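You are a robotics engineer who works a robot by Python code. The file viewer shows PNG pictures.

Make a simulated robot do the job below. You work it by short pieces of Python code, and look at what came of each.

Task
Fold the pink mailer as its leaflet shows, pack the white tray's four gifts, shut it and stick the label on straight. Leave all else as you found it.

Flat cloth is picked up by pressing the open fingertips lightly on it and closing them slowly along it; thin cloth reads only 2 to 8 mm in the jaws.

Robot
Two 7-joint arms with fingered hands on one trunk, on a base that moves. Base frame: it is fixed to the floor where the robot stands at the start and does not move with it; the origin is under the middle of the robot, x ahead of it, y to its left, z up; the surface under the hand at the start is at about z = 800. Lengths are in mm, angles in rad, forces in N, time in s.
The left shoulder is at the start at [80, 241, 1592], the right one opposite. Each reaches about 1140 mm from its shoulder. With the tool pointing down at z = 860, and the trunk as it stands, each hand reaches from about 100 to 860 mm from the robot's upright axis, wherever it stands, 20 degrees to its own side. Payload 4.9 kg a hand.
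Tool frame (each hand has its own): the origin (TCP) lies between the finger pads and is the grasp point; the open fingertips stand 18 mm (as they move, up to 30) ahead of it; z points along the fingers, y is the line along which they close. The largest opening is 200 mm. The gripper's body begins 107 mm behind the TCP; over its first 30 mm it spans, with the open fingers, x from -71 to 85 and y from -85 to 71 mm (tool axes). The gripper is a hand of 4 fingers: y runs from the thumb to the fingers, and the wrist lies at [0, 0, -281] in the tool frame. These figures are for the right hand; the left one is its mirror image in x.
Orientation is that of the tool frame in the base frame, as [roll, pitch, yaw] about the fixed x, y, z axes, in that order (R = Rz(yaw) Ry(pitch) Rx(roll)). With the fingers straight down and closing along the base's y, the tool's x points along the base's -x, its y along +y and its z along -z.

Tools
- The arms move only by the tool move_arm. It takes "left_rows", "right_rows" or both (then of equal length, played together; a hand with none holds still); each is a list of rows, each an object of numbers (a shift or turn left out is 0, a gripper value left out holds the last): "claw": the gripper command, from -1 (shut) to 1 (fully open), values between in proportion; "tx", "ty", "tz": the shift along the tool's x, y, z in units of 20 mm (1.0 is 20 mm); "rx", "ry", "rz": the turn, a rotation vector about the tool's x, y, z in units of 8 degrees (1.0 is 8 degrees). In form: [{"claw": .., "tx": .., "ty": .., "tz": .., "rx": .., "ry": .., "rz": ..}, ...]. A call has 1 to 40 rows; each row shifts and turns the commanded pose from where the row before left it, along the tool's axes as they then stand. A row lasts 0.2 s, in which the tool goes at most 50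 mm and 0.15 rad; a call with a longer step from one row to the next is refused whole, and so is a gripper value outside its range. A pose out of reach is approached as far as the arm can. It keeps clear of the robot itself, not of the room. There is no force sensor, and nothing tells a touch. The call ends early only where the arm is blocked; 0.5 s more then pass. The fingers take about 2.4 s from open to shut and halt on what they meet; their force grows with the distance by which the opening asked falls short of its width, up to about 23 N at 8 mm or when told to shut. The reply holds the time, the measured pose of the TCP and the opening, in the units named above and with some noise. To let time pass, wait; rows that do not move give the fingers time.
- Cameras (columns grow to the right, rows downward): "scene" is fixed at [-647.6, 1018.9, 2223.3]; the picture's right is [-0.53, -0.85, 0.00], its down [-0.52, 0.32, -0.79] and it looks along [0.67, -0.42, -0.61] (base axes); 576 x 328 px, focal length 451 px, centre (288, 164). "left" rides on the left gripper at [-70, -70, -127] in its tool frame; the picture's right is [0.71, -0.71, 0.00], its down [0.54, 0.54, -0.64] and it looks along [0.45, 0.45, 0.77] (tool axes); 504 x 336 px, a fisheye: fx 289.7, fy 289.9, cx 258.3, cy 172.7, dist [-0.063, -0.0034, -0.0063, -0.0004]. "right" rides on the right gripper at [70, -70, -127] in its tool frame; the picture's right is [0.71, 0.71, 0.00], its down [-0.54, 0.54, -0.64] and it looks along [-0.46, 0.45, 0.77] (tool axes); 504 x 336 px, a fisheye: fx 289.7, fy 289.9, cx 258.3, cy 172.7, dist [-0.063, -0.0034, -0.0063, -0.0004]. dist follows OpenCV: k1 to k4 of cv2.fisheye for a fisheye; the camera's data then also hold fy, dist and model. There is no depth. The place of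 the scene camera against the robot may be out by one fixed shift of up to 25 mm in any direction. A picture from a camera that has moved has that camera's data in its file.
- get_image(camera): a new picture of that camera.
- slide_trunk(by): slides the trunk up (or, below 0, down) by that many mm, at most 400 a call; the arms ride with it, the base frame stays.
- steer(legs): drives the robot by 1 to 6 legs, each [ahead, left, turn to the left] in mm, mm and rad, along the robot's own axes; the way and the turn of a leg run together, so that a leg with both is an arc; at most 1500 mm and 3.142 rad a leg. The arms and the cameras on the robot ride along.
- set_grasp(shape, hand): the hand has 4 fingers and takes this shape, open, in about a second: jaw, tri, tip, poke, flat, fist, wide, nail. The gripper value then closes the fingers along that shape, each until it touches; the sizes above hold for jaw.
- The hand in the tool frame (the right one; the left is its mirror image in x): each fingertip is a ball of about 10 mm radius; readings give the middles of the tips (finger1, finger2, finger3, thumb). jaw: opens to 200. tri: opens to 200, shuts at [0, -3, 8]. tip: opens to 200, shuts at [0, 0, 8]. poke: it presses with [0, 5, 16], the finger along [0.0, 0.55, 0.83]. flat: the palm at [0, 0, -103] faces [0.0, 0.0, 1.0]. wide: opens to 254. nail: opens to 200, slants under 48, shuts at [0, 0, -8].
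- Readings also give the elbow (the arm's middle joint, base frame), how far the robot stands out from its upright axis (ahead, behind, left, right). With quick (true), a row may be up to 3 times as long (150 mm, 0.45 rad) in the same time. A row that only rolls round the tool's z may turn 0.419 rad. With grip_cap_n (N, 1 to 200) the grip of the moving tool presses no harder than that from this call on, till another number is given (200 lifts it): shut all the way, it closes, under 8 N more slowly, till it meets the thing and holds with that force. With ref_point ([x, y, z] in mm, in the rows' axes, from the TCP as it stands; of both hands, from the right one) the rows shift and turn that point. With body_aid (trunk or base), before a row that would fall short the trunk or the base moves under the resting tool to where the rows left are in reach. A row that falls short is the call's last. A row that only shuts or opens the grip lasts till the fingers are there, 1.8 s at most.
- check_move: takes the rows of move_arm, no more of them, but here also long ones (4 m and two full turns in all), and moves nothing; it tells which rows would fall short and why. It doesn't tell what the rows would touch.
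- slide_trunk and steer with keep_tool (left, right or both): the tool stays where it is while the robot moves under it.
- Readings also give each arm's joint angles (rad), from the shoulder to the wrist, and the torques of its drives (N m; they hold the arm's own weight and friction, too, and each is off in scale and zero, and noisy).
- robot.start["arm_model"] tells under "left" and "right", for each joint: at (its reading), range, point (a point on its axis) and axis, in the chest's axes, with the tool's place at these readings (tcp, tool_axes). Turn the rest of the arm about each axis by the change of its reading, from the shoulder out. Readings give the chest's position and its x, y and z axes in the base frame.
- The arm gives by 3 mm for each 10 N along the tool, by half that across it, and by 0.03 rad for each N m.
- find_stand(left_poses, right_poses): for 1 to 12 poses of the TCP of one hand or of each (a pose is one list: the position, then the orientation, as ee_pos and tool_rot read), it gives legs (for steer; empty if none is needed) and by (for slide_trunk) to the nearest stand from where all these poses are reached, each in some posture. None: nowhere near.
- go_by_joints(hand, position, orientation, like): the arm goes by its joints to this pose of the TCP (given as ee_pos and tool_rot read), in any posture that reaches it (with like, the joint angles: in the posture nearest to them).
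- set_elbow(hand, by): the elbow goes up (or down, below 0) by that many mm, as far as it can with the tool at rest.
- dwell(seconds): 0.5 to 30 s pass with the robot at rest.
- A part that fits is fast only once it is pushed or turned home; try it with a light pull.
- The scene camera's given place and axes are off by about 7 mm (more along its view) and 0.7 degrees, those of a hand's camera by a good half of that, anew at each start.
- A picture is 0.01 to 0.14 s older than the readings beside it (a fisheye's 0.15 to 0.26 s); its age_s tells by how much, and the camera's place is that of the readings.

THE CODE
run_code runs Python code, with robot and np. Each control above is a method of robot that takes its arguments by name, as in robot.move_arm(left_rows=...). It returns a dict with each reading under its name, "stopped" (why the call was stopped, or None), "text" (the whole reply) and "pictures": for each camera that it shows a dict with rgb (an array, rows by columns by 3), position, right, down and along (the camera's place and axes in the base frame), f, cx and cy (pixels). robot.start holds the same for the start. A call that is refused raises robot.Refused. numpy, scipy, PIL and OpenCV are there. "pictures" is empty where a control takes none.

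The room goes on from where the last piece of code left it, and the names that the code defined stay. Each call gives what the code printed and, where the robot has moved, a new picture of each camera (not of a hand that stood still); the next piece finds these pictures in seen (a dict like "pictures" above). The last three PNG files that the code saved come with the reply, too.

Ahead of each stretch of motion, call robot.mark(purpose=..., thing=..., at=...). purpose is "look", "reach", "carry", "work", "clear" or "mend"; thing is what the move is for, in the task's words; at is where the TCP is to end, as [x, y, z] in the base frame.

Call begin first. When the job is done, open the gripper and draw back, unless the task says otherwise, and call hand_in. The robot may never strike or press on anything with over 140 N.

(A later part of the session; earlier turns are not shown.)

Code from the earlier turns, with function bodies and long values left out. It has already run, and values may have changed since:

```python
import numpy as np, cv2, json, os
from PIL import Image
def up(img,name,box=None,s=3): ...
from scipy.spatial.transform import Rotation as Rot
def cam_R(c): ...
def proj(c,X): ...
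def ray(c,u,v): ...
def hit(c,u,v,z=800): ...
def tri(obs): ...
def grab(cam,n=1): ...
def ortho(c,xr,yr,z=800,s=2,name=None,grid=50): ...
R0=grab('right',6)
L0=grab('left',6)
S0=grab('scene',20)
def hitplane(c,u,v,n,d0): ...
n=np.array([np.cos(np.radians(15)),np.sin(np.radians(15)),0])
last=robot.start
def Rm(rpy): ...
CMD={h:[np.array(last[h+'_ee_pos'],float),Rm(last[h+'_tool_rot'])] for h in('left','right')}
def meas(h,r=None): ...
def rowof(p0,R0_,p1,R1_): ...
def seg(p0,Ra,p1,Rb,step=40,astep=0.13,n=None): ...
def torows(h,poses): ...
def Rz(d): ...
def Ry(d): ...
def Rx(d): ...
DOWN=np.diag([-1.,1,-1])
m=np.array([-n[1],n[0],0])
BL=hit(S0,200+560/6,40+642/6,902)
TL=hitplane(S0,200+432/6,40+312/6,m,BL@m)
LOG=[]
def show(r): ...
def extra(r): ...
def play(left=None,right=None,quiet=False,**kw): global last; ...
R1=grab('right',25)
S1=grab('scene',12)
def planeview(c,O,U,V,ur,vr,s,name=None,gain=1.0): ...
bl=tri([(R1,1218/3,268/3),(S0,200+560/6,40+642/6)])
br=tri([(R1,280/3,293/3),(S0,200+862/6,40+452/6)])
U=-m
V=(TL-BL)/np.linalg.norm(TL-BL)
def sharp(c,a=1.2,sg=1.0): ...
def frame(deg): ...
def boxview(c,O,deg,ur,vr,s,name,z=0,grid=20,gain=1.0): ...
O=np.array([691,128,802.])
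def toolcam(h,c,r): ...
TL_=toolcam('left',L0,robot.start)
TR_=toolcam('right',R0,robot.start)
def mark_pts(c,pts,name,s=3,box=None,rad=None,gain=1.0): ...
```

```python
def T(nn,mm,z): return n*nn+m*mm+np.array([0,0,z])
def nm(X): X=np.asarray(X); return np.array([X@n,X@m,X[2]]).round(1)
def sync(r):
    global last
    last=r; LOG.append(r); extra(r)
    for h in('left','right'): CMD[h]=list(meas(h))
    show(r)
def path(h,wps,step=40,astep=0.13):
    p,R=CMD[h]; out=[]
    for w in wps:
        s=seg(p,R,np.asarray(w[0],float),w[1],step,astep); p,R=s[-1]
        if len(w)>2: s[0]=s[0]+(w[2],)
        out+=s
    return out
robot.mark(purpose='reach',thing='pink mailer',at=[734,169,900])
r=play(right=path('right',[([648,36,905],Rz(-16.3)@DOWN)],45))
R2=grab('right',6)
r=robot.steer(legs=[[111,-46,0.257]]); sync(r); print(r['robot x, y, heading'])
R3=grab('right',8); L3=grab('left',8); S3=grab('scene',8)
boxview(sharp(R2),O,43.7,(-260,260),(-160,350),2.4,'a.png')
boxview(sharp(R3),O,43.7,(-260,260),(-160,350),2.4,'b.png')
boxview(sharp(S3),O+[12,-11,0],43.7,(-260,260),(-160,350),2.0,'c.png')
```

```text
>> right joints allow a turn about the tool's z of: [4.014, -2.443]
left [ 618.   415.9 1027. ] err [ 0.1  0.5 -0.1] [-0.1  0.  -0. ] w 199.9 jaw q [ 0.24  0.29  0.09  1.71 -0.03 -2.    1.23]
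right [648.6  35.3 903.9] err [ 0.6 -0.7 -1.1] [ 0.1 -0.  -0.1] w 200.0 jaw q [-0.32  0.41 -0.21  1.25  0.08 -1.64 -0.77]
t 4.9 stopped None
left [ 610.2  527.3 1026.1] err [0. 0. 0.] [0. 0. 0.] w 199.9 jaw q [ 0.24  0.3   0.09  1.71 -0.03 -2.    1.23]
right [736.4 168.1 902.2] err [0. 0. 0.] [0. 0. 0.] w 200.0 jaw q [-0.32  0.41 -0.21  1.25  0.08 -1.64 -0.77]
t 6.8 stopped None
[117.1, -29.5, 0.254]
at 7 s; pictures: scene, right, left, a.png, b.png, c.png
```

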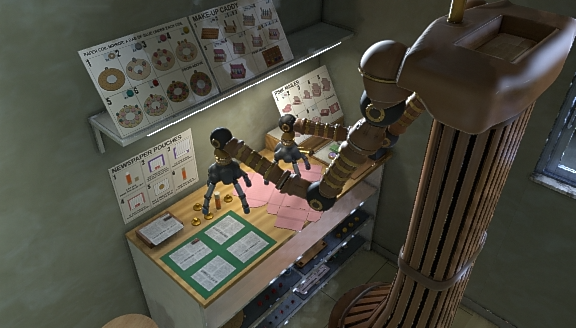

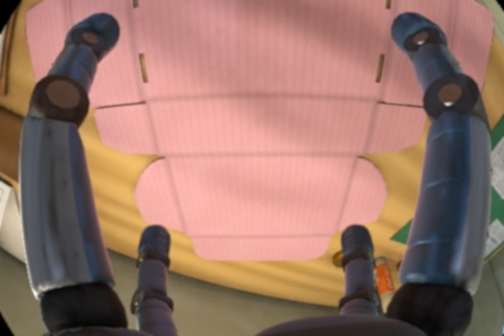

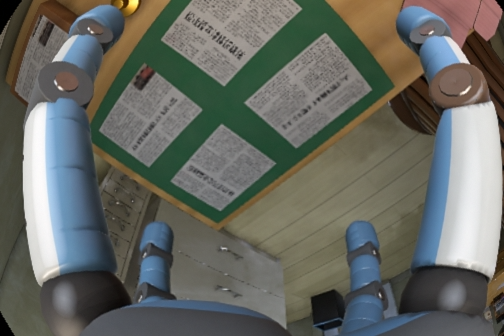

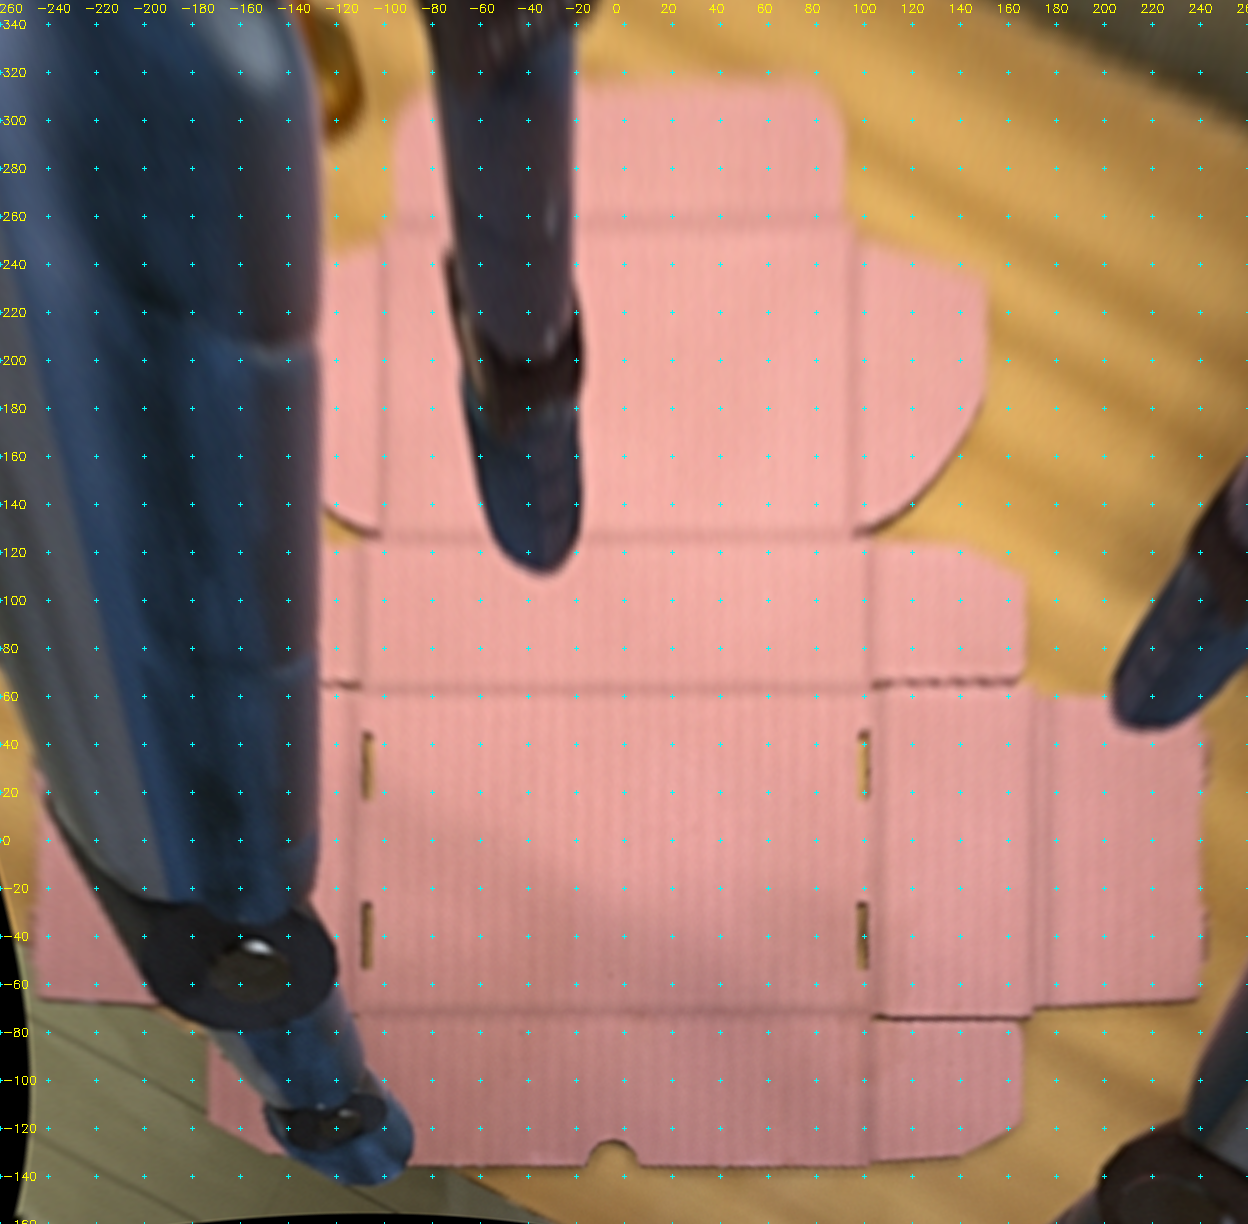

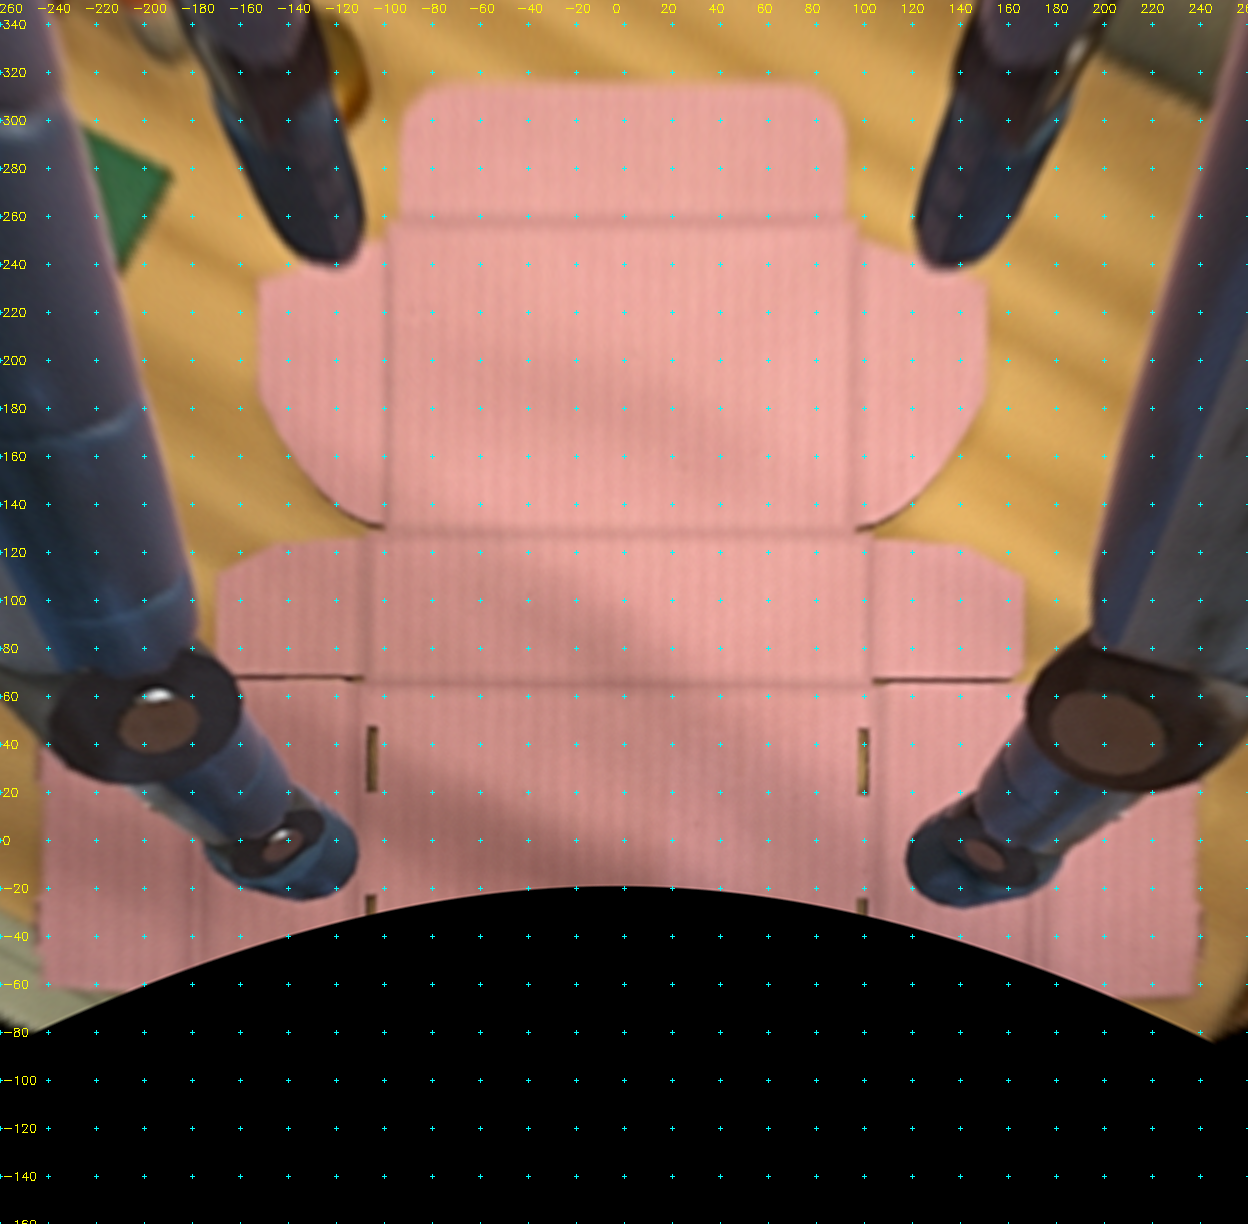

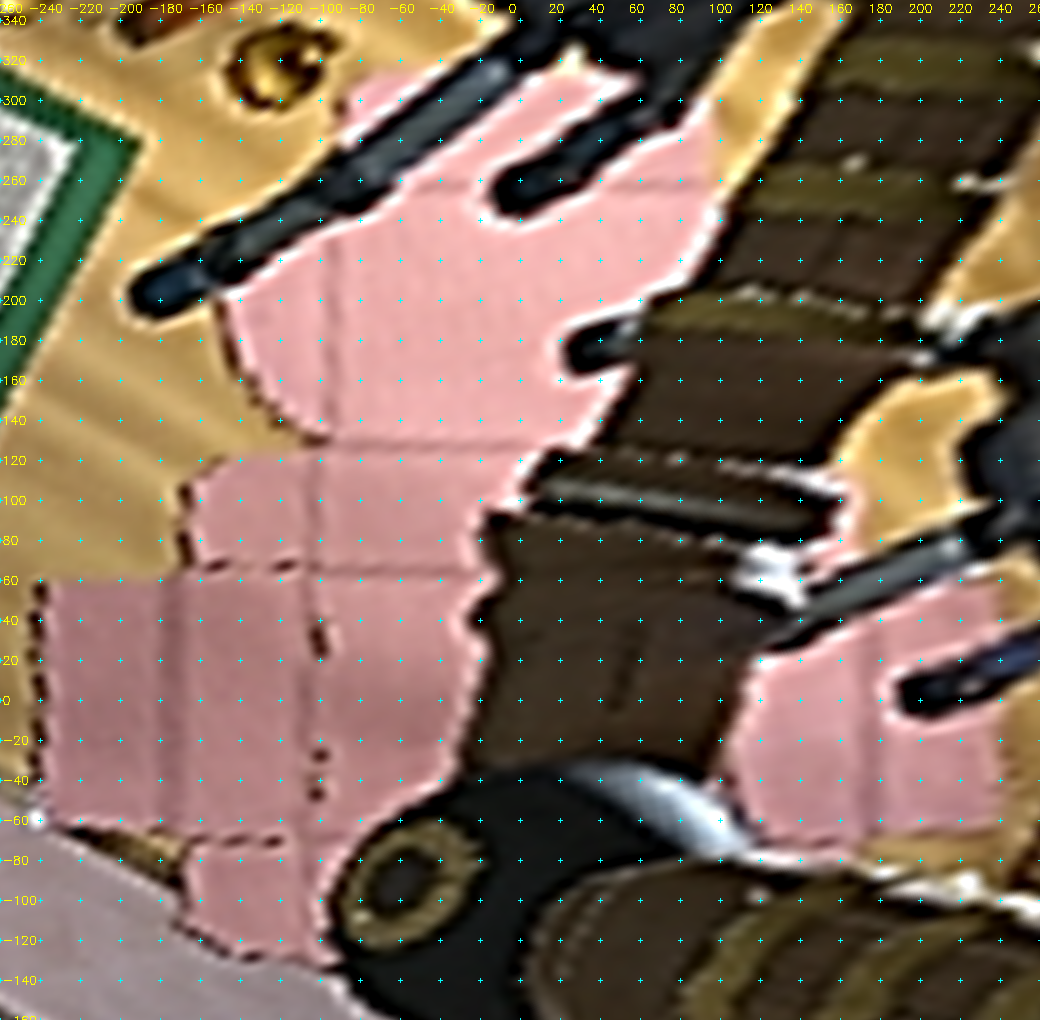

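```python
from scipy.optimize import least_squares
NOM={'right':dict(position=np.array([70,-70,-127.])),'left':dict(position=np.array([-70,-70,-127.]))}
def nomR(h):
    s=1 if h=='right' else -1
    al=np.array([-s*.4545,.4545,.766]);al/=np.linalg.norm(al); ri=np.array([1,s,0.])/2**.5; return np.array([ri,np.cross(al,ri),al])
CAL={'right':np.zeros(6),'left':np.zeros(6),'scene':np.zeros(6)}
def corr(c,x):
    d=dict(c); Rc=cam_R(c); u_,s_,vt=np.linalg.svd(Rc); Rc=u_@vt
    d['position']=np.asarray(c['position'])+Rc.T@x[:3]
    Rn=Rot.from_rotvec(np.radians(x[3:6])).as_matrix().T@Rc
    d['right'],d['down'],d['along']=Rn; return d
def bv2px(c,O,deg,s,px,py,ur0=-260,vr1=350):
    U,V=frame(deg); return proj(c,O+U*(px/s+ur0)+V*(vr1-py/s))
obs=[]
for k,p in dict(sRB=(1002,878),sRF=(1003,1077),notch=(724,1318),earFR=(1192,1297),inFR=(1393,1147),cutBR=(1015,785),lidR=(997,606),lidL=(440,620)).items(): obs.append(('R0',k,bv2px(R0,O,43,2.8,*p)))
for k,p in dict(sRB=(864,765),sRF=(862,935),sLB=(368,765),sLF=(367,935),notch=(611,1140),earFR=(1022,1128),inFR=(1199,999),cutBR=(873,684),lidR=(856,533),lidL=(380,533)).items(): obs.append(('R2',k,bv2px(R2,O,43.7,2.4,*p)))
for k,p in dict(sRB=(863,762),sLB=(372,759),cutBR=(874,680),lidR=(857,529),lidL=(384,526),inFR=(1193,994)).items(): obs.append(('R3',k,bv2px(R3,O,43.7,2.4,*p)))
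obs.append(('R1','cutBR',bv2px(R1,O,43,2.0,328,570,-60))); obs.append(('R1','lidR',bv2px(R1,O,43,2.0,312,443,-60)))
keys=sorted({o[1] for o in obs}); cams=dict(R0=R0,R1=R1,R2=R2,R3=R3)
x0=np.r_[np.zeros(6),802,np.concatenate([hit(cams[o[0]],*o[2],802)[:2] for o in[[o for o in obs if o[1]==k][-1] for k in keys]])]
def res(x):
    e=[]
    for cn,k,uv in obs:
        i=keys.index(k); e+=list((proj(corr(cams[cn],x[:6]),np.r_[x[7+2*i:9+2*i],x[6]])-uv)/0.7)
    return np.r_[e,x[:3]/2.5,x[3:6]/0.3]
s=least_squares(res,x0); cov=np.linalg.inv(s.jac.T@s.jac); print(s.x[:7].round(2),np.sqrt(np.diag(cov))[:7].round(2),s.fun.std())
U,V=frame(43.7)
for i,k in enumerate(keys):
    X=np.r_[s.x[7+2*i:9+2*i],802]-O; print(k,round(X@U,1),round(X@V,1))
ortho(corr(R2,s.x[:6]),(450,800),(-250,350),s.x[6]-2,2.4,'a.png')
```

```text
[ 6.6600e+00  1.1800e+00 -8.3000e-01  2.5000e-01  2.2000e-01  1.2000e-01
  8.0353e+02] [1.39 1.85 1.86 0.13 0.13 0.09 2.5 ] 0.7050747855215677
cutBR 95.8 65.6
earFR 157.1 -118.4
inFR 229.2 -65.2
lidL -108.3 129.2
lidR 88.9 128.4
notch -12.6 -123.3
sLB -113.3 32.8
sLF -114.8 -38.3
sRB 91.5 31.7
sRF 90.8 -38.8
at 7 s; pictures: a.png
```

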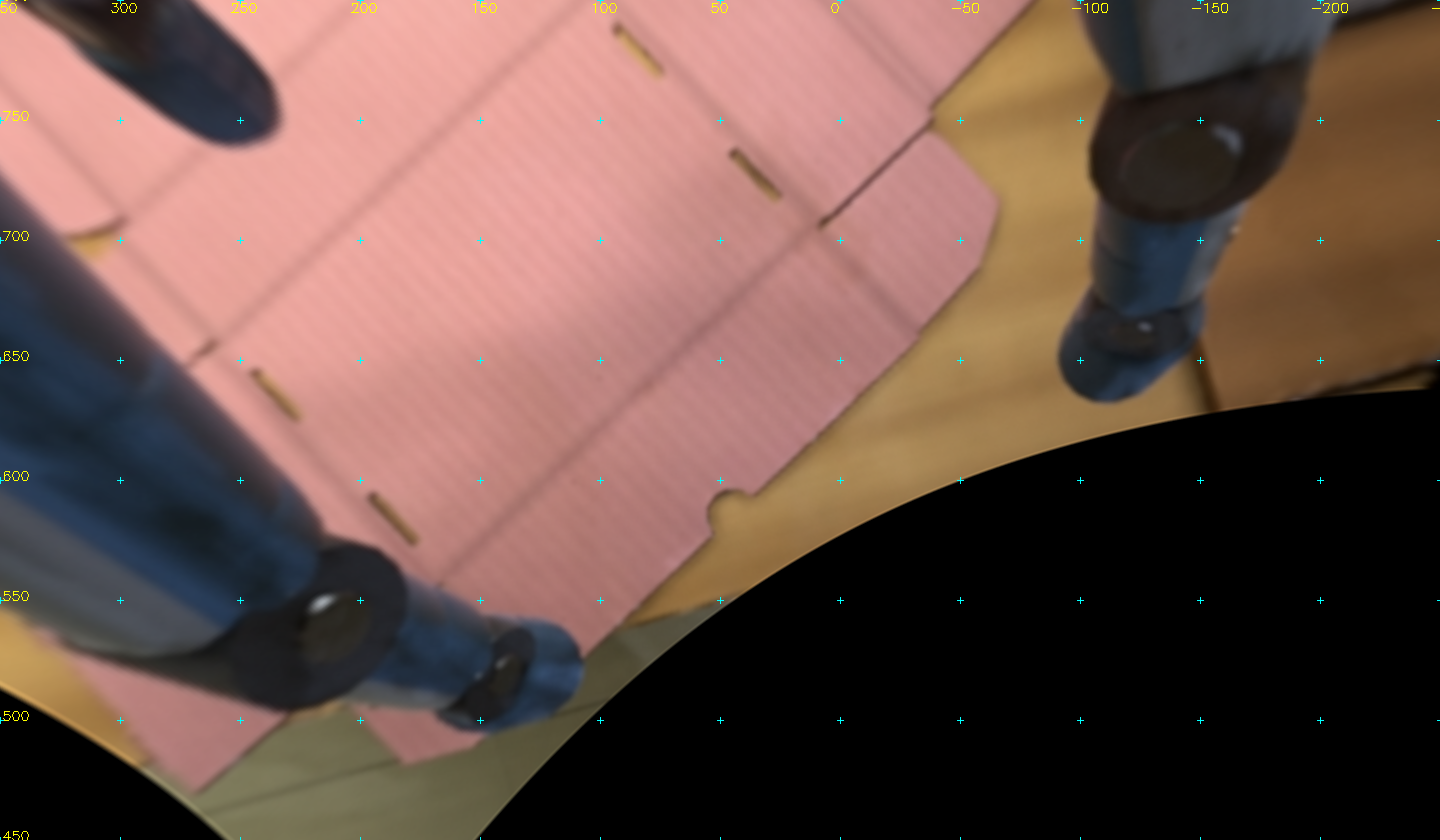

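```python
def tipsw(h,r=None):
    r=r or last; p,R=meas(h,r); return np.array([p+R@np.array(t) for t in r[h+'_fingertips']])
def shot(cam,k=6):
    c=grab(cam,k); c['raw']=dict(c); return c
print(np.round(last['right_joint torques'],2))
Rh=Rz(-1.3)@DOWN; ph=O+V*62-U*4; ph[2]=821
robot.mark(purpose='reach',thing='pink mailer',at=ph.round().tolist())
r=play(right=path('right',[(ph+[0,0,14],Rh)],35)+seg(ph+[0,0,14],Rh,ph,Rh,7))
print(r['right_fingertips'],r['right_joint torques']); print(tipsw('right').round(1))
R4=grab('right',8); up(R4['rgb'],'a.png',None,3)
```

```text
[-0.52 25.57  4.8  15.2  -0.09 -0.15 -0.45]
  >> right joints allow a turn about the tool's z of: [4.014, -2.443]
left [ 609.5  527.  1025.9] err [-0.7 -0.3 -0.2] [ 0.  -0.1  0. ] w 199.9 jaw q [ 0.24  0.29  0.09  1.71 -0.03 -2.    1.23]
right [733.3 172.4 823.9] err [ 0.2 -1.3  2.9] [-0.3  0.1  0.1] w 200.0 jaw q [-0.34  0.44 -0.21  0.99  0.09 -1.43 -0.78]
t 8.1 stopped None
[[109.1, 0.4, 7.8], [-0.2, 110.7, 8.0], [-109.2, 0.0, 7.7], [0.3, -109.7, 7.9]] [-0.06, 26.6, 5.29, 14.96, -0.08, -0.2, -0.49]
[[624.2 175.  816.2]
 [735.8 283.  815.4]
 [842.5 170.1 816.1]
 [730.7  62.7 816.5]]
at 8 s; pictures: scene, right, a.png
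```

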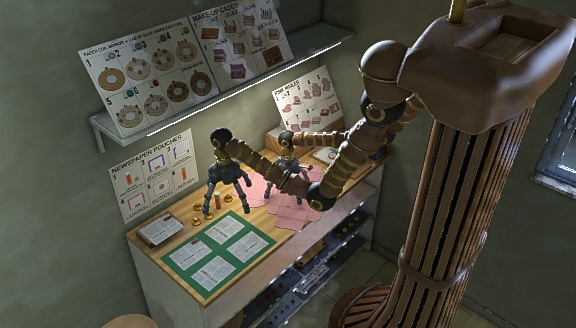

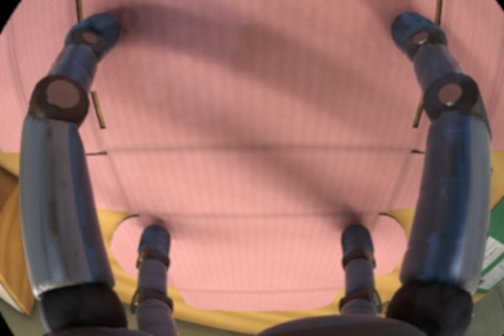

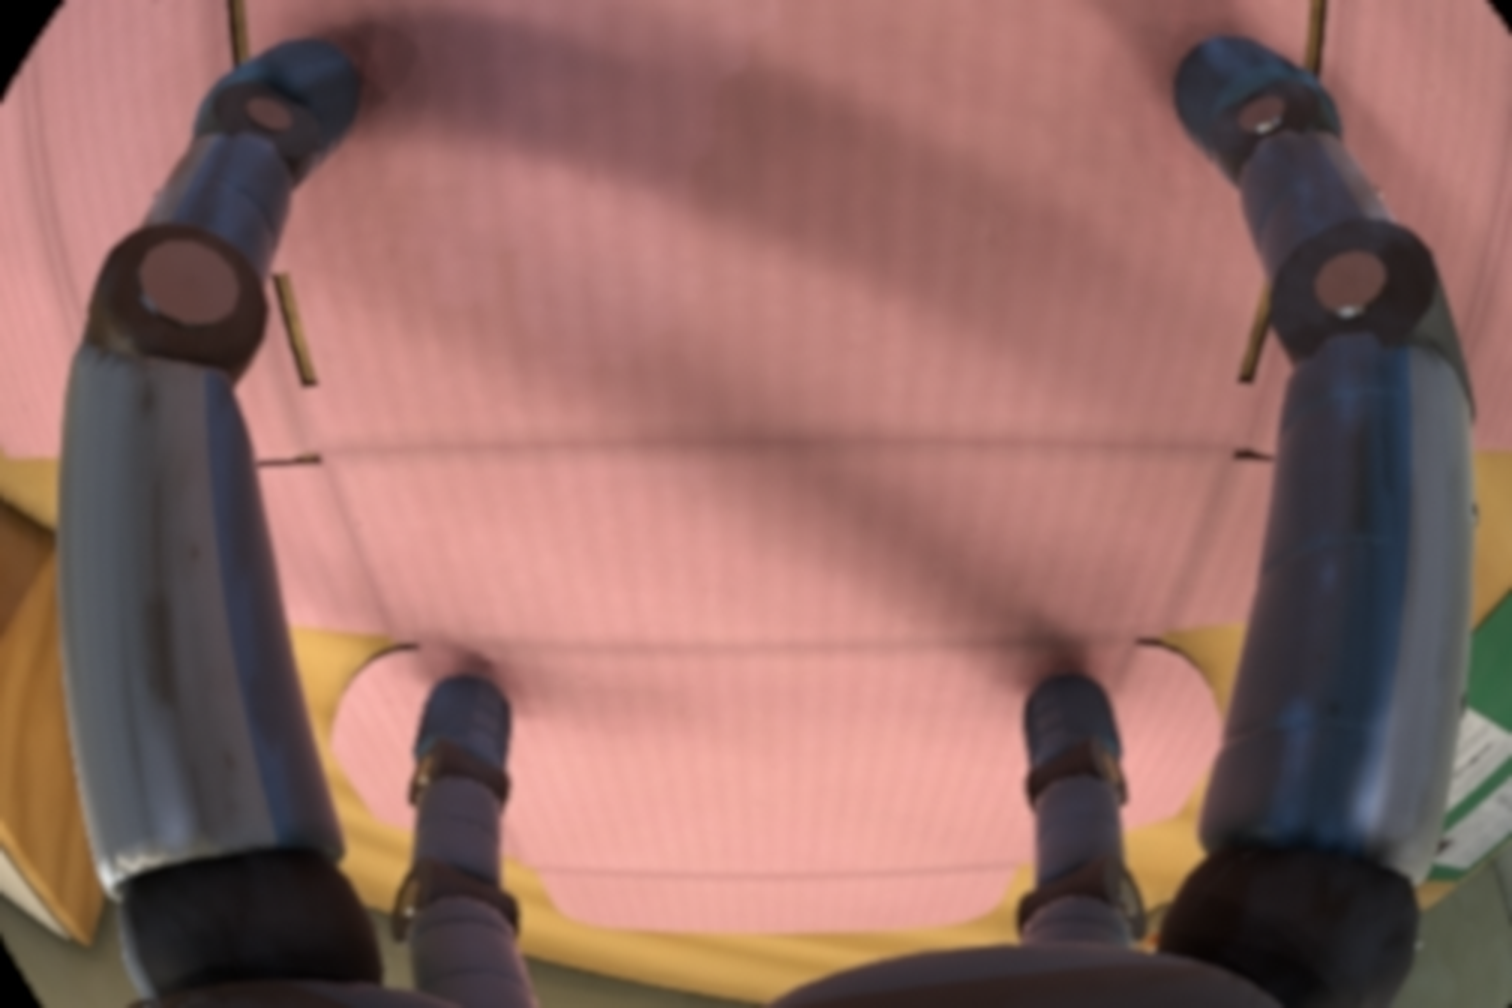

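```python
def px3(u,v): return np.array([(u+.5)/3-.5,(v+.5)/3-.5])
cams['R4']=R4
for k,p in dict(sRB=(294,328),cutBR=(319,459),lidR=(415,647),lidL=(1142,641),cutBL=(1237,455)).items(): obs.append(('R4',k,px3(*p)))
obs.append(('R3','cutBL',bv2px(R3,O,43.7,2.4,362,679))); obs.append(('R2','cutBL',bv2px(R2,O,43.7,2.4,360,686)))
keys=sorted({o[1] for o in obs}); cn_=list(cams)
# mirror-symmetric finger features (3x px): near tips, far tips
SYM={'right':[((305,90),(1225,88)),((463,720),(1070,720)),((182,290),(1352,287))],'left':[((320,65),(1245,70)),((468,710),(1083,708)),((200,245),(1365,245))]}
def tcam(h,x):
    c=dict(R0); c['position']=NOM[h]['position']; c['right'],c['down'],c['along']=nomR(h); return corr(c,x)
def symres(h,x):
    c=tcam(h,x); e=[]; s=1 if h=='right' else -1
    Mx=np.array([[0,-s,0],[-s,0,0],[0,0,1.]])
    for (a,b),dist in zip(SYM[h],(155,235,92)):
        X=c['position']+ray(c,*px3(*a))*dist; e+=list((proj(c,Mx@X)-px3(*b))/1.0)
    return e
x0=np.r_[np.zeros(6),802,np.concatenate([hit(cams[o[0]],*o[2],802)[:2] for o in[[o for o in obs if o[1]==k][-1] for k in keys]]),np.zeros(6*len(cn_))]
nk=7+2*len(keys)
def res(x):
    e=[]
    for cn,k,uv in obs:
        i=keys.index(k); j=cn_.index(cn); e+=list((proj(corr(cams[cn],x[:6]+x[nk+6*j:nk+6*j+6]),np.r_[x[7+2*i:9+2*i],x[6]])-uv)/0.7)
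    pr=(x[nk:].reshape(-1,6)/np.array([.6,.6,.6,.06,.06,.06])).ravel()
    return np.r_[e,x[:3]/2.5,x[3:6]/0.3,pr,symres('right',x[:6])]
s=least_squares(res,x0); cov=np.linalg.inv(s.jac.T@s.jac); print(s.x[:7].round(2),np.sqrt(np.diag(cov))[:7].round(2),s.fun.std())
print(s.x[nk:].reshape(-1,6).round(2)); print(np.round(symres('right',s.x[:6]),1))
for i,k in enumerate(keys):
    X=np.r_[s.x[7+2*i:9+2*i],802]-O; print(k,round(X@U,1),round(X@V,1))
print([ (robot.get_image(camera='right')['pictures']['right']['position']) for i in range(4)])
print(robot.get_image(camera='right').keys())
```

```text
[ 3.7000e-01 -7.9000e-01  4.6000e-01  8.0000e-02  5.5000e-01  1.6000e-01
  8.0298e+02] [0.36 2.17 2.05 0.15 0.12 0.08 2.53] 0.64451667507425
[[-0.12 -0.32 -0.07  0.02 -0.01 -0.  ]
 [ 0.08  0.17  0.05 -0.01  0.    0.01]
 [ 0.21  0.86  0.64 -0.05  0.01 -0.01]
 [ 0.77 -0.01 -1.15  0.02  0.04 -0.03]
 [-0.57 -0.76  0.55  0.02 -0.03  0.05]]
[ 0.7 -0.2  0.5 -0.6 -0.9 -0.2]
cutBL -113.1 64.6
cutBR 99.6 64.9
earFR 161.0 -118.7
inFR 232.5 -65.6
lidL -105.3 127.8
lidR 92.3 127.8
notch -7.7 -123.9
sLB -109.0 31.7
sLF -109.9 -39.1
sRB 95.6 31.1
sRF 95.0 -39.4
[array([661.8, 104.9, 950.9]), array([661.8, 104.9, 950.9]), array([661.8, 104.9, 950.9]), array([661.8, 104.9, 950.9])]
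dict_keys(['stopped', 'text', 'taken', 'pictures'])
at 8 s; pictures: none, as the robot has not moved
```

```python
CAL['right']=s.x[:6].copy()
AM=robot.start['arm_model']
def fk(h,q):
    a=AM[h]; Tm=np.eye(4); pts=[];axs=[]
    for i in range(7):
        p=np.array(a['point'][i]);w=np.array(a['axis'][i]);w=w/np.linalg.norm(w)
        pts.append(Tm[:3,:3]@p+Tm[:3,3]);axs.append(Tm[:3,:3]@w)
        Ri=Rot.from_rotvec(w*(q[i]-a['at'][i])).as_matrix(); M=np.eye(4);M[:3,:3]=Ri;M[:3,3]=p-Ri@p; Tm=Tm@M
    return Tm[:3,:3]@np.array(a['tcp'])+Tm[:3,3],Tm[:3,:3]@np.array(a['tool_axes']).T,np.array(pts),np.array(axs)
def fkw(h,r=None,q=None):
    r=r or last; Cx=np.array(r['chest axes']).T; cp=np.array(r['chest position']); p,R,pts,axs=fk(h,r[h+'_joint angles'] if q is None else q)
    return cp+Cx@p,Cx@R,cp+pts@Cx.T,axs@Cx.T
def force(h,r0,r1=None):
    r1=r1 or last; p,R,pts,axs=fkw(h,r1); J=np.cross(axs,(p-pts)/1000)
    dt=np.array(r1[h+'_joint torques'])-np.array(r0[h+'_joint torques'])
    return (-np.linalg.lstsq(J,dt,rcond=None)[0]).round(1)
for r_ in LOG: print((fkw('right',r_)[0]-r_['right_ee_pos']).round(1),(fkw('left',r_)[0]-r_['left_ee_pos']).round(1),r_['chest position'])
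r0=last
r=play(right=seg(*CMD['right'],CMD['right'][0]+[0,0,-5],Rh,2.5))
print(r['right_fingertips'],r['right_joint torques'],force('right',r0)); print(tipsw('right').round(1),r['chest position'])
```

```text
[-4.6 -0.6  3.6] [-4.  -1.2  1.6] [7.5, 1.0, 1591.8]
[-4.4 -0.9  2.6] [-5.  -1.6  2.5] [5.3, 1.2, 1592.2]
[-4.2  0.   4.4] [-2.7 -0.8  3.3] [123.5, -26.6, 1592.4]
[-3.1 -2.5  1.4] [-3.3 -2.3  3.1] [122.7, -28.4, 1591.8]
  >> right joints allow a turn about the tool's z of: [4.014, -2.443]
left [ 609.   526.8 1026.2] err [-1.2 -0.5  0.1] [ 0.  -0.1  0. ] w 199.9 jaw q [ 0.24  0.29  0.09  1.71 -0.03 -2.    1.23]
right [732.2 171.8 821. ] err [-0.9 -1.9  5. ] [-0.1  0.   0.1] w 200.0 jaw q [-0.34  0.45 -0.21  0.98  0.09 -1.42 -0.78]
t 8.6 stopped None
[[109.2, 0.0, 7.6], [-0.2, 110.7, 8.0], [-109.7, 0.6, 8.0], [0.3, -109.7, 7.9]] [0.3, 24.85, 5.15, 12.65, 0.09, 0.17, -0.55] [-1.9 -1.1  6.2]
[[623.  174.  813.4]
 [734.7 282.5 812.7]
 [841.9 170.1 813. ]
 [729.6  62.1 813.4]] [120.0, -27.6, 1592.0]
at 9 s; pictures: scene, right
```

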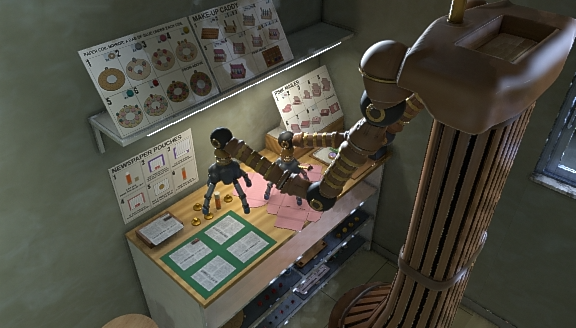

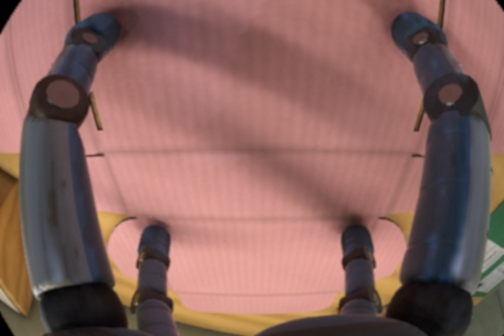

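```python
O0=O+U*(-7)+V*(-3.9); O0[2]=803; a0=43.55
O1=T(583.5,-35,803); a1=15.0
robot.mark(purpose='reach',thing='pink mailer',at=T(800,230,950).round().tolist())
r=robot.set_grasp(shape='nail',hand='left'); last=r; LOG.append(r); print(r['left_fingertips'],r['left_grip_width'])
p0,Rr0=CMD['right']; rp=[]; K=12
for i in range(1,K+1):
    f=(1-np.cos(np.pi*i/K))/2*0.5+0.5*i/K; Q=Rz((a1-a0)*f); rp.append((O0+(O1-O0)*f+Q@(p0-O0),Q@Rr0))
lp=seg(*CMD['left'],T(800,230,950),Rz(15)@DOWN,n=K); lp[0]=lp[0]+(-0.6,)
robot.mark(purpose='carry',thing='pink mailer',at=rp[-1][0].round().tolist())
r=play(left=lp,right=rp); print(r['left_fingertips'],force('right',r0))
def G(cam,k=6): return corr(grab(cam,k),CAL[cam])
R5=G('right');L5=G('left');S5=G('scene')
up(L5['rgb'],'a.png',None,3); boxview(sharp(R5),O1,15,(-260,260),(-100,350),2.4,'b.png'); boxview(sharp(S5),O1+[14,-15,0],15,(-300,300),(-160,380),2.0,'c.png')
```

```text
[[-142.5, 0.9, -9.6], [-0.2, 110.1, 8.3], [142.4, -0.2, -10.0], [-0.4, -109.8, 8.3]] 199.9
  >> left joints allow a turn about the tool's z of: [5.236, -1.571]
  >> right joints allow a turn about the tool's z of: [3.316, -2.793]
left [712.  426.6 951.5] err [-1.2 -2.6  1.5] [ 0.2 -0.  -0. ] w 39.7 nail q [ 0.06  0.36  0.03  1.42 -0.01 -1.78  1.48]
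right [634.8 131.5 820.2] err [-2.3 -0.   4.2] [ 0.1 -0.1  0.3] w 199.5 jaw q [-0.39  0.18 -0.16  1.35  0.03 -1.53 -0.25]
t 13.4 stopped None
[[-144.4, 0.0, -11.3], [-0.1, 30.3, -7.6], [146.2, 0.3, -13.9], [-0.3, -30.0, -8.1]] [5.7 5.4 4.6]
at 13 s; pictures: scene, right, left, a.png, b.png, c.png
```

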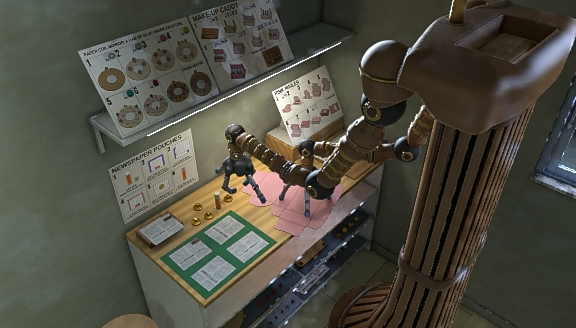

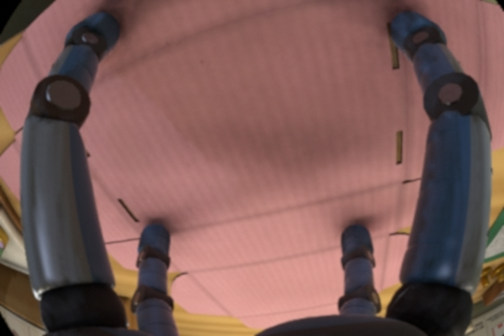

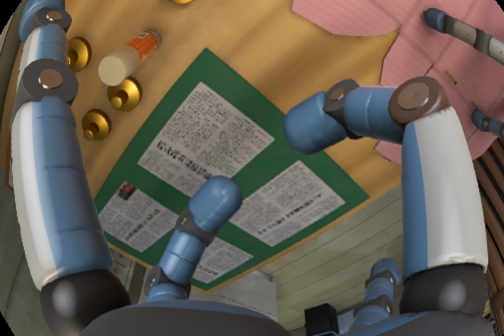

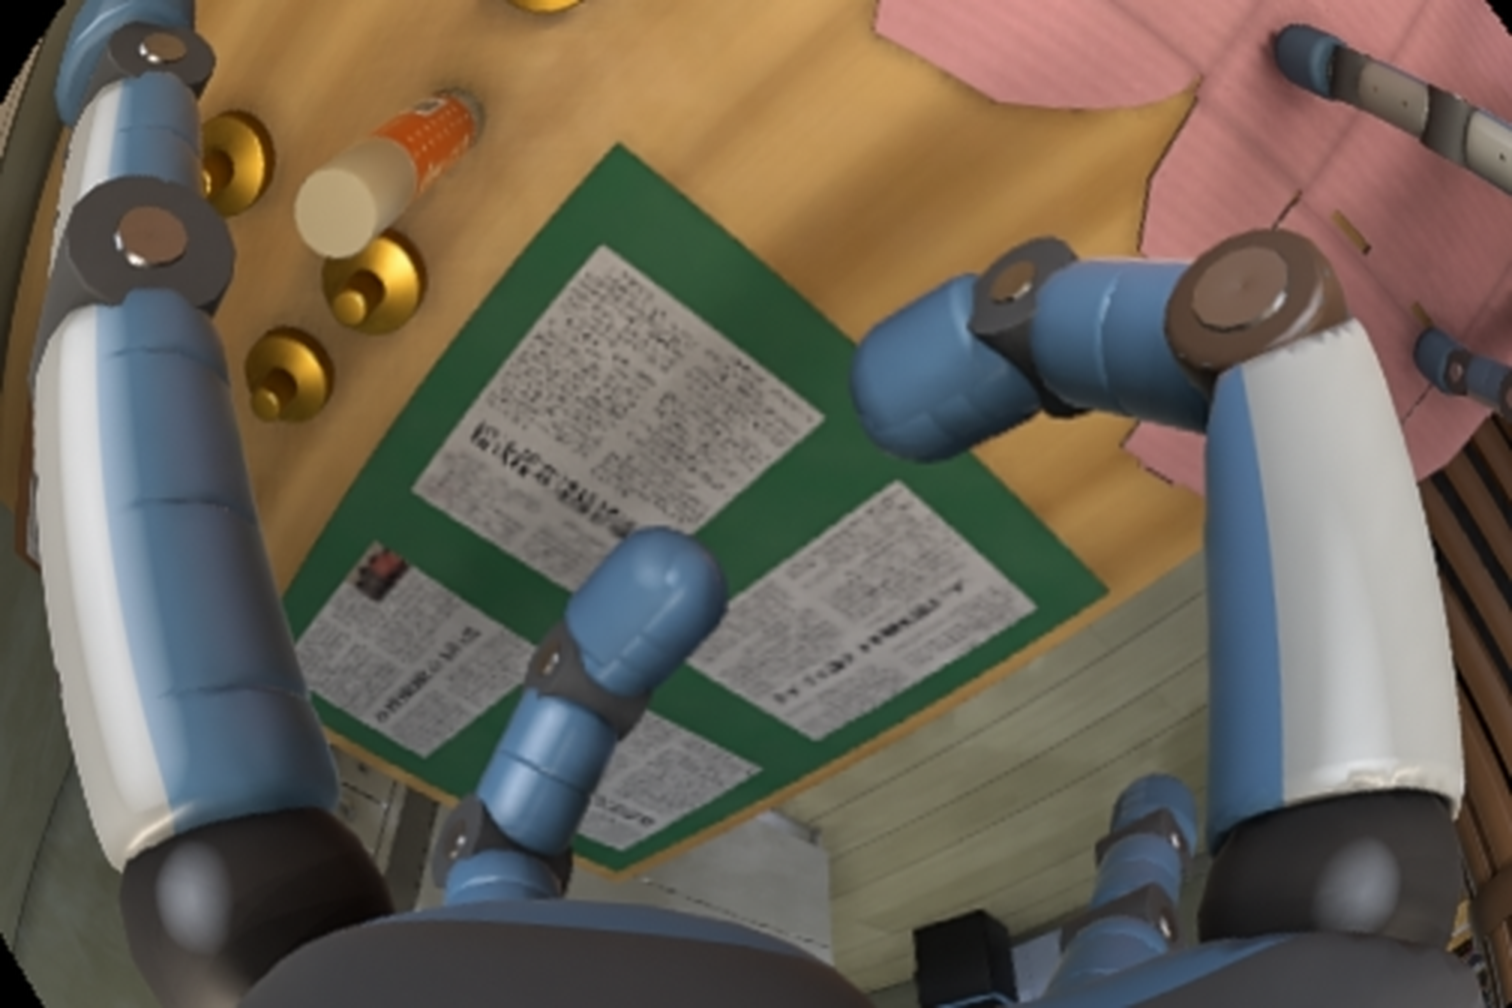

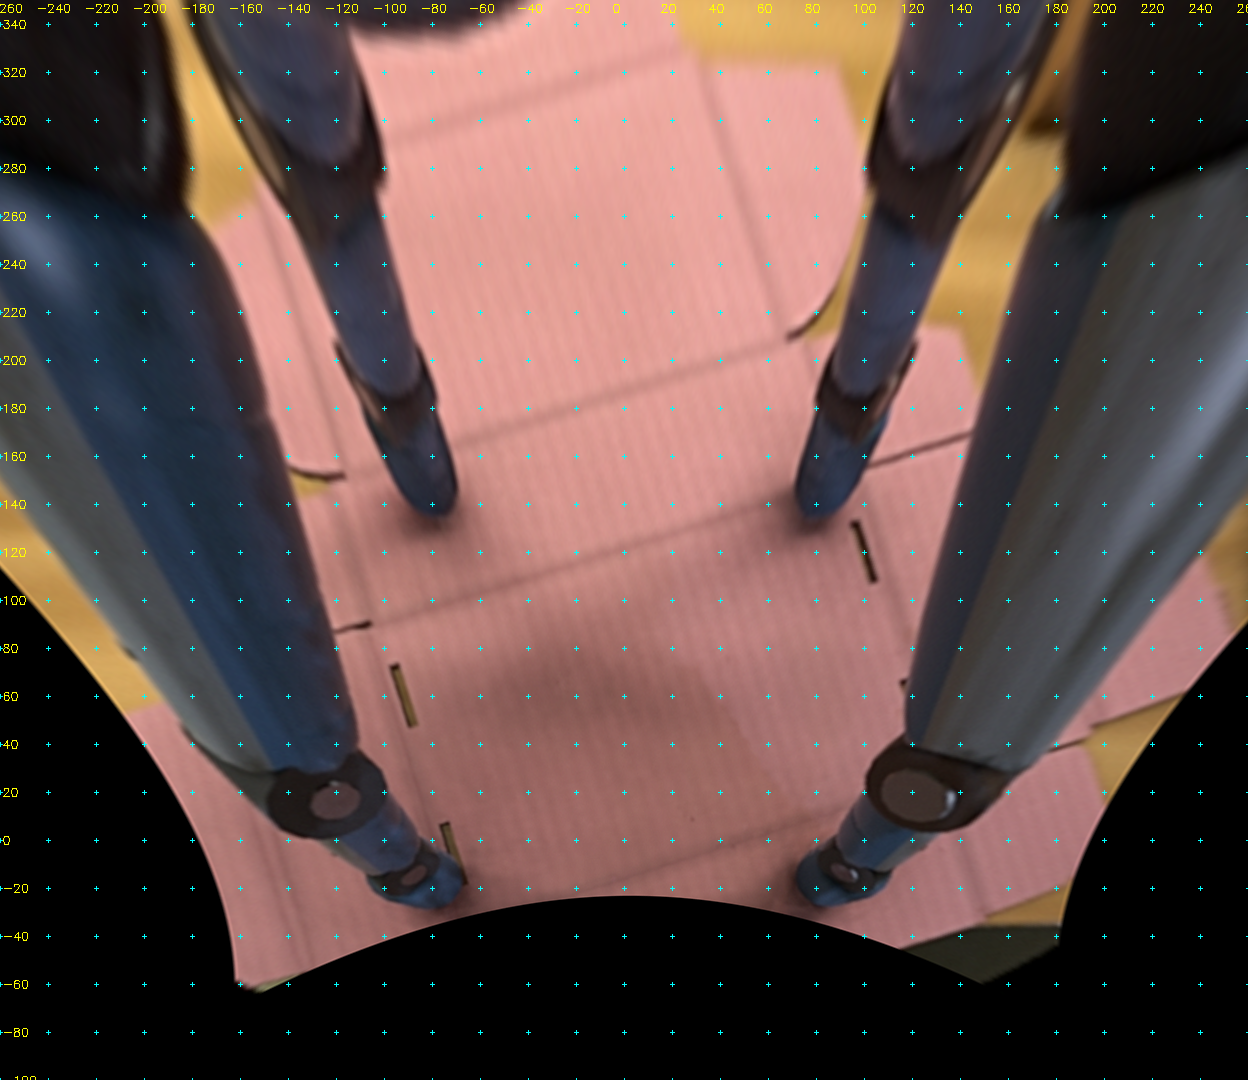

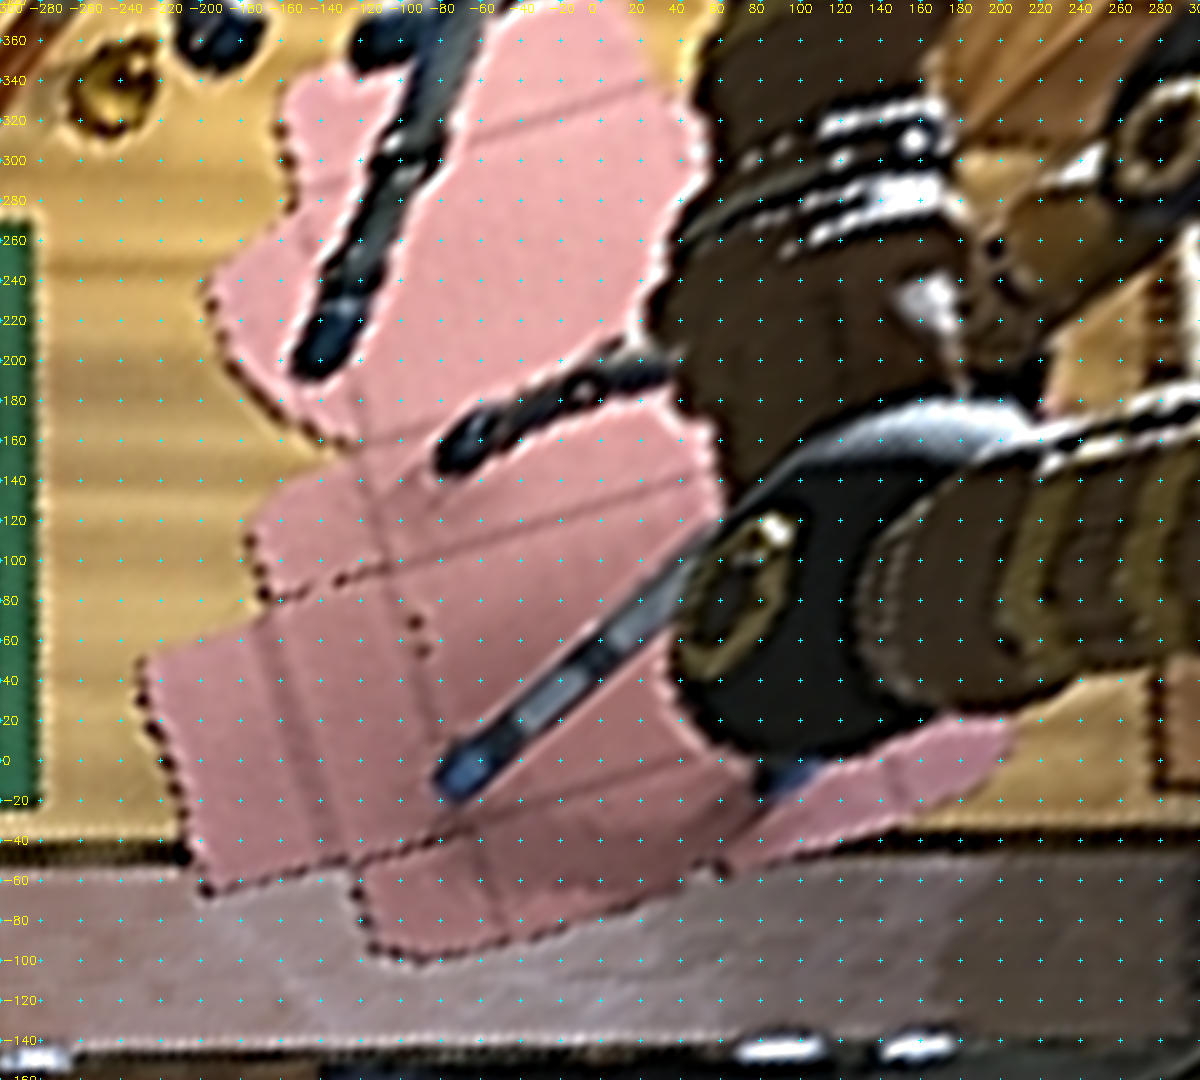

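```python
def fitblank(c,pts,O_,deg,s_,ur0,vr1):
    # pts: {(u,v) model:(px,py) in boxview}
    Uf,Vf=frame(deg); A=np.array(list(pts.keys()),float); B=np.array([[p[0]/s_+ur0,vr1-p[1]/s_] for p in pts.values()])
    ca,cb=A.mean(0),B.mean(0); a=A-ca;b=B-cb; th=np.arctan2((a[:,0]*b[:,1]-a[:,1]*b[:,0]).sum(),(a*b).sum())
    R2_=np.array([[np.cos(th),-np.sin(th)],[np.sin(th),np.cos(th)]]); t=cb-R2_@ca
    print('resid',np.round(B-(A@R2_.T+t),1).tolist())
    return O_+Uf*t[0]+Vf*t[1],deg+np.degrees(th)
Oc,ac=fitblank(R5,{(102.4,35.3):(864,552),(-102.4,35.3):(403,696),(-102.4,-35.3):(455,853),(98.8,131.7):(789,336),(-98.8,131.7):(345,476)},O1,15,2.4,-260,350)
print(nm(Oc),ac)
p0,Rr0=CMD['right']; p0=p0+[0,0,-4]; K=12; rpall=[]
for i in range(1,K+1):
    f=i/K; Q=Rz((15-ac)*f); rpall.append((Oc+(O1-Oc)*f+Q@(p0-Oc),Q@Rr0))
robot.mark(purpose='carry',thing='pink mailer',at=rpall[-1][0].round().tolist())
r=play(right=[(p0,Rr0)]+rpall[:5]); print(force('right',r0),r['right_fingertips'])
R6=G('right'); f=5/12; boxview(sharp(R6),Oc+(O1-Oc)*f,ac+(15-ac)*f,(-260,260),(-100,350),2.4,'b.png')
```

```text
resid [[-2.6, -0.6], [0.8, 0.5], [1.4, 2.5], [-1.6, -1.6], [2.0, -0.9]]
[639.9 -50.4 803. ] 32.3833939886713
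  >> right joints allow a turn about the tool's z of: [3.142, -2.967]
left [711.7 426.6 951.9] err [-1.5 -2.6  1.9] [ 0.2 -0.  -0. ] w 39.7 nail q [ 0.06  0.36  0.03  1.42 -0.01 -1.78  1.48]
right [614.8 132.4 818.9] err [0.3 1.6 6.9] [0.1 0.1 0.5] w 200.0 jaw q [-0.41  0.15 -0.16  1.4   0.02 -1.54 -0.1 ]
t 15.1 stopped None
[10.7  6.3  9.2] [[111.0, 1.0, 8.2], [-0.1, 110.9, 8.4], [-110.1, 0.3, 8.3], [0.3, -109.7, 7.9]]
at 15 s; pictures: scene, right, b.png
```

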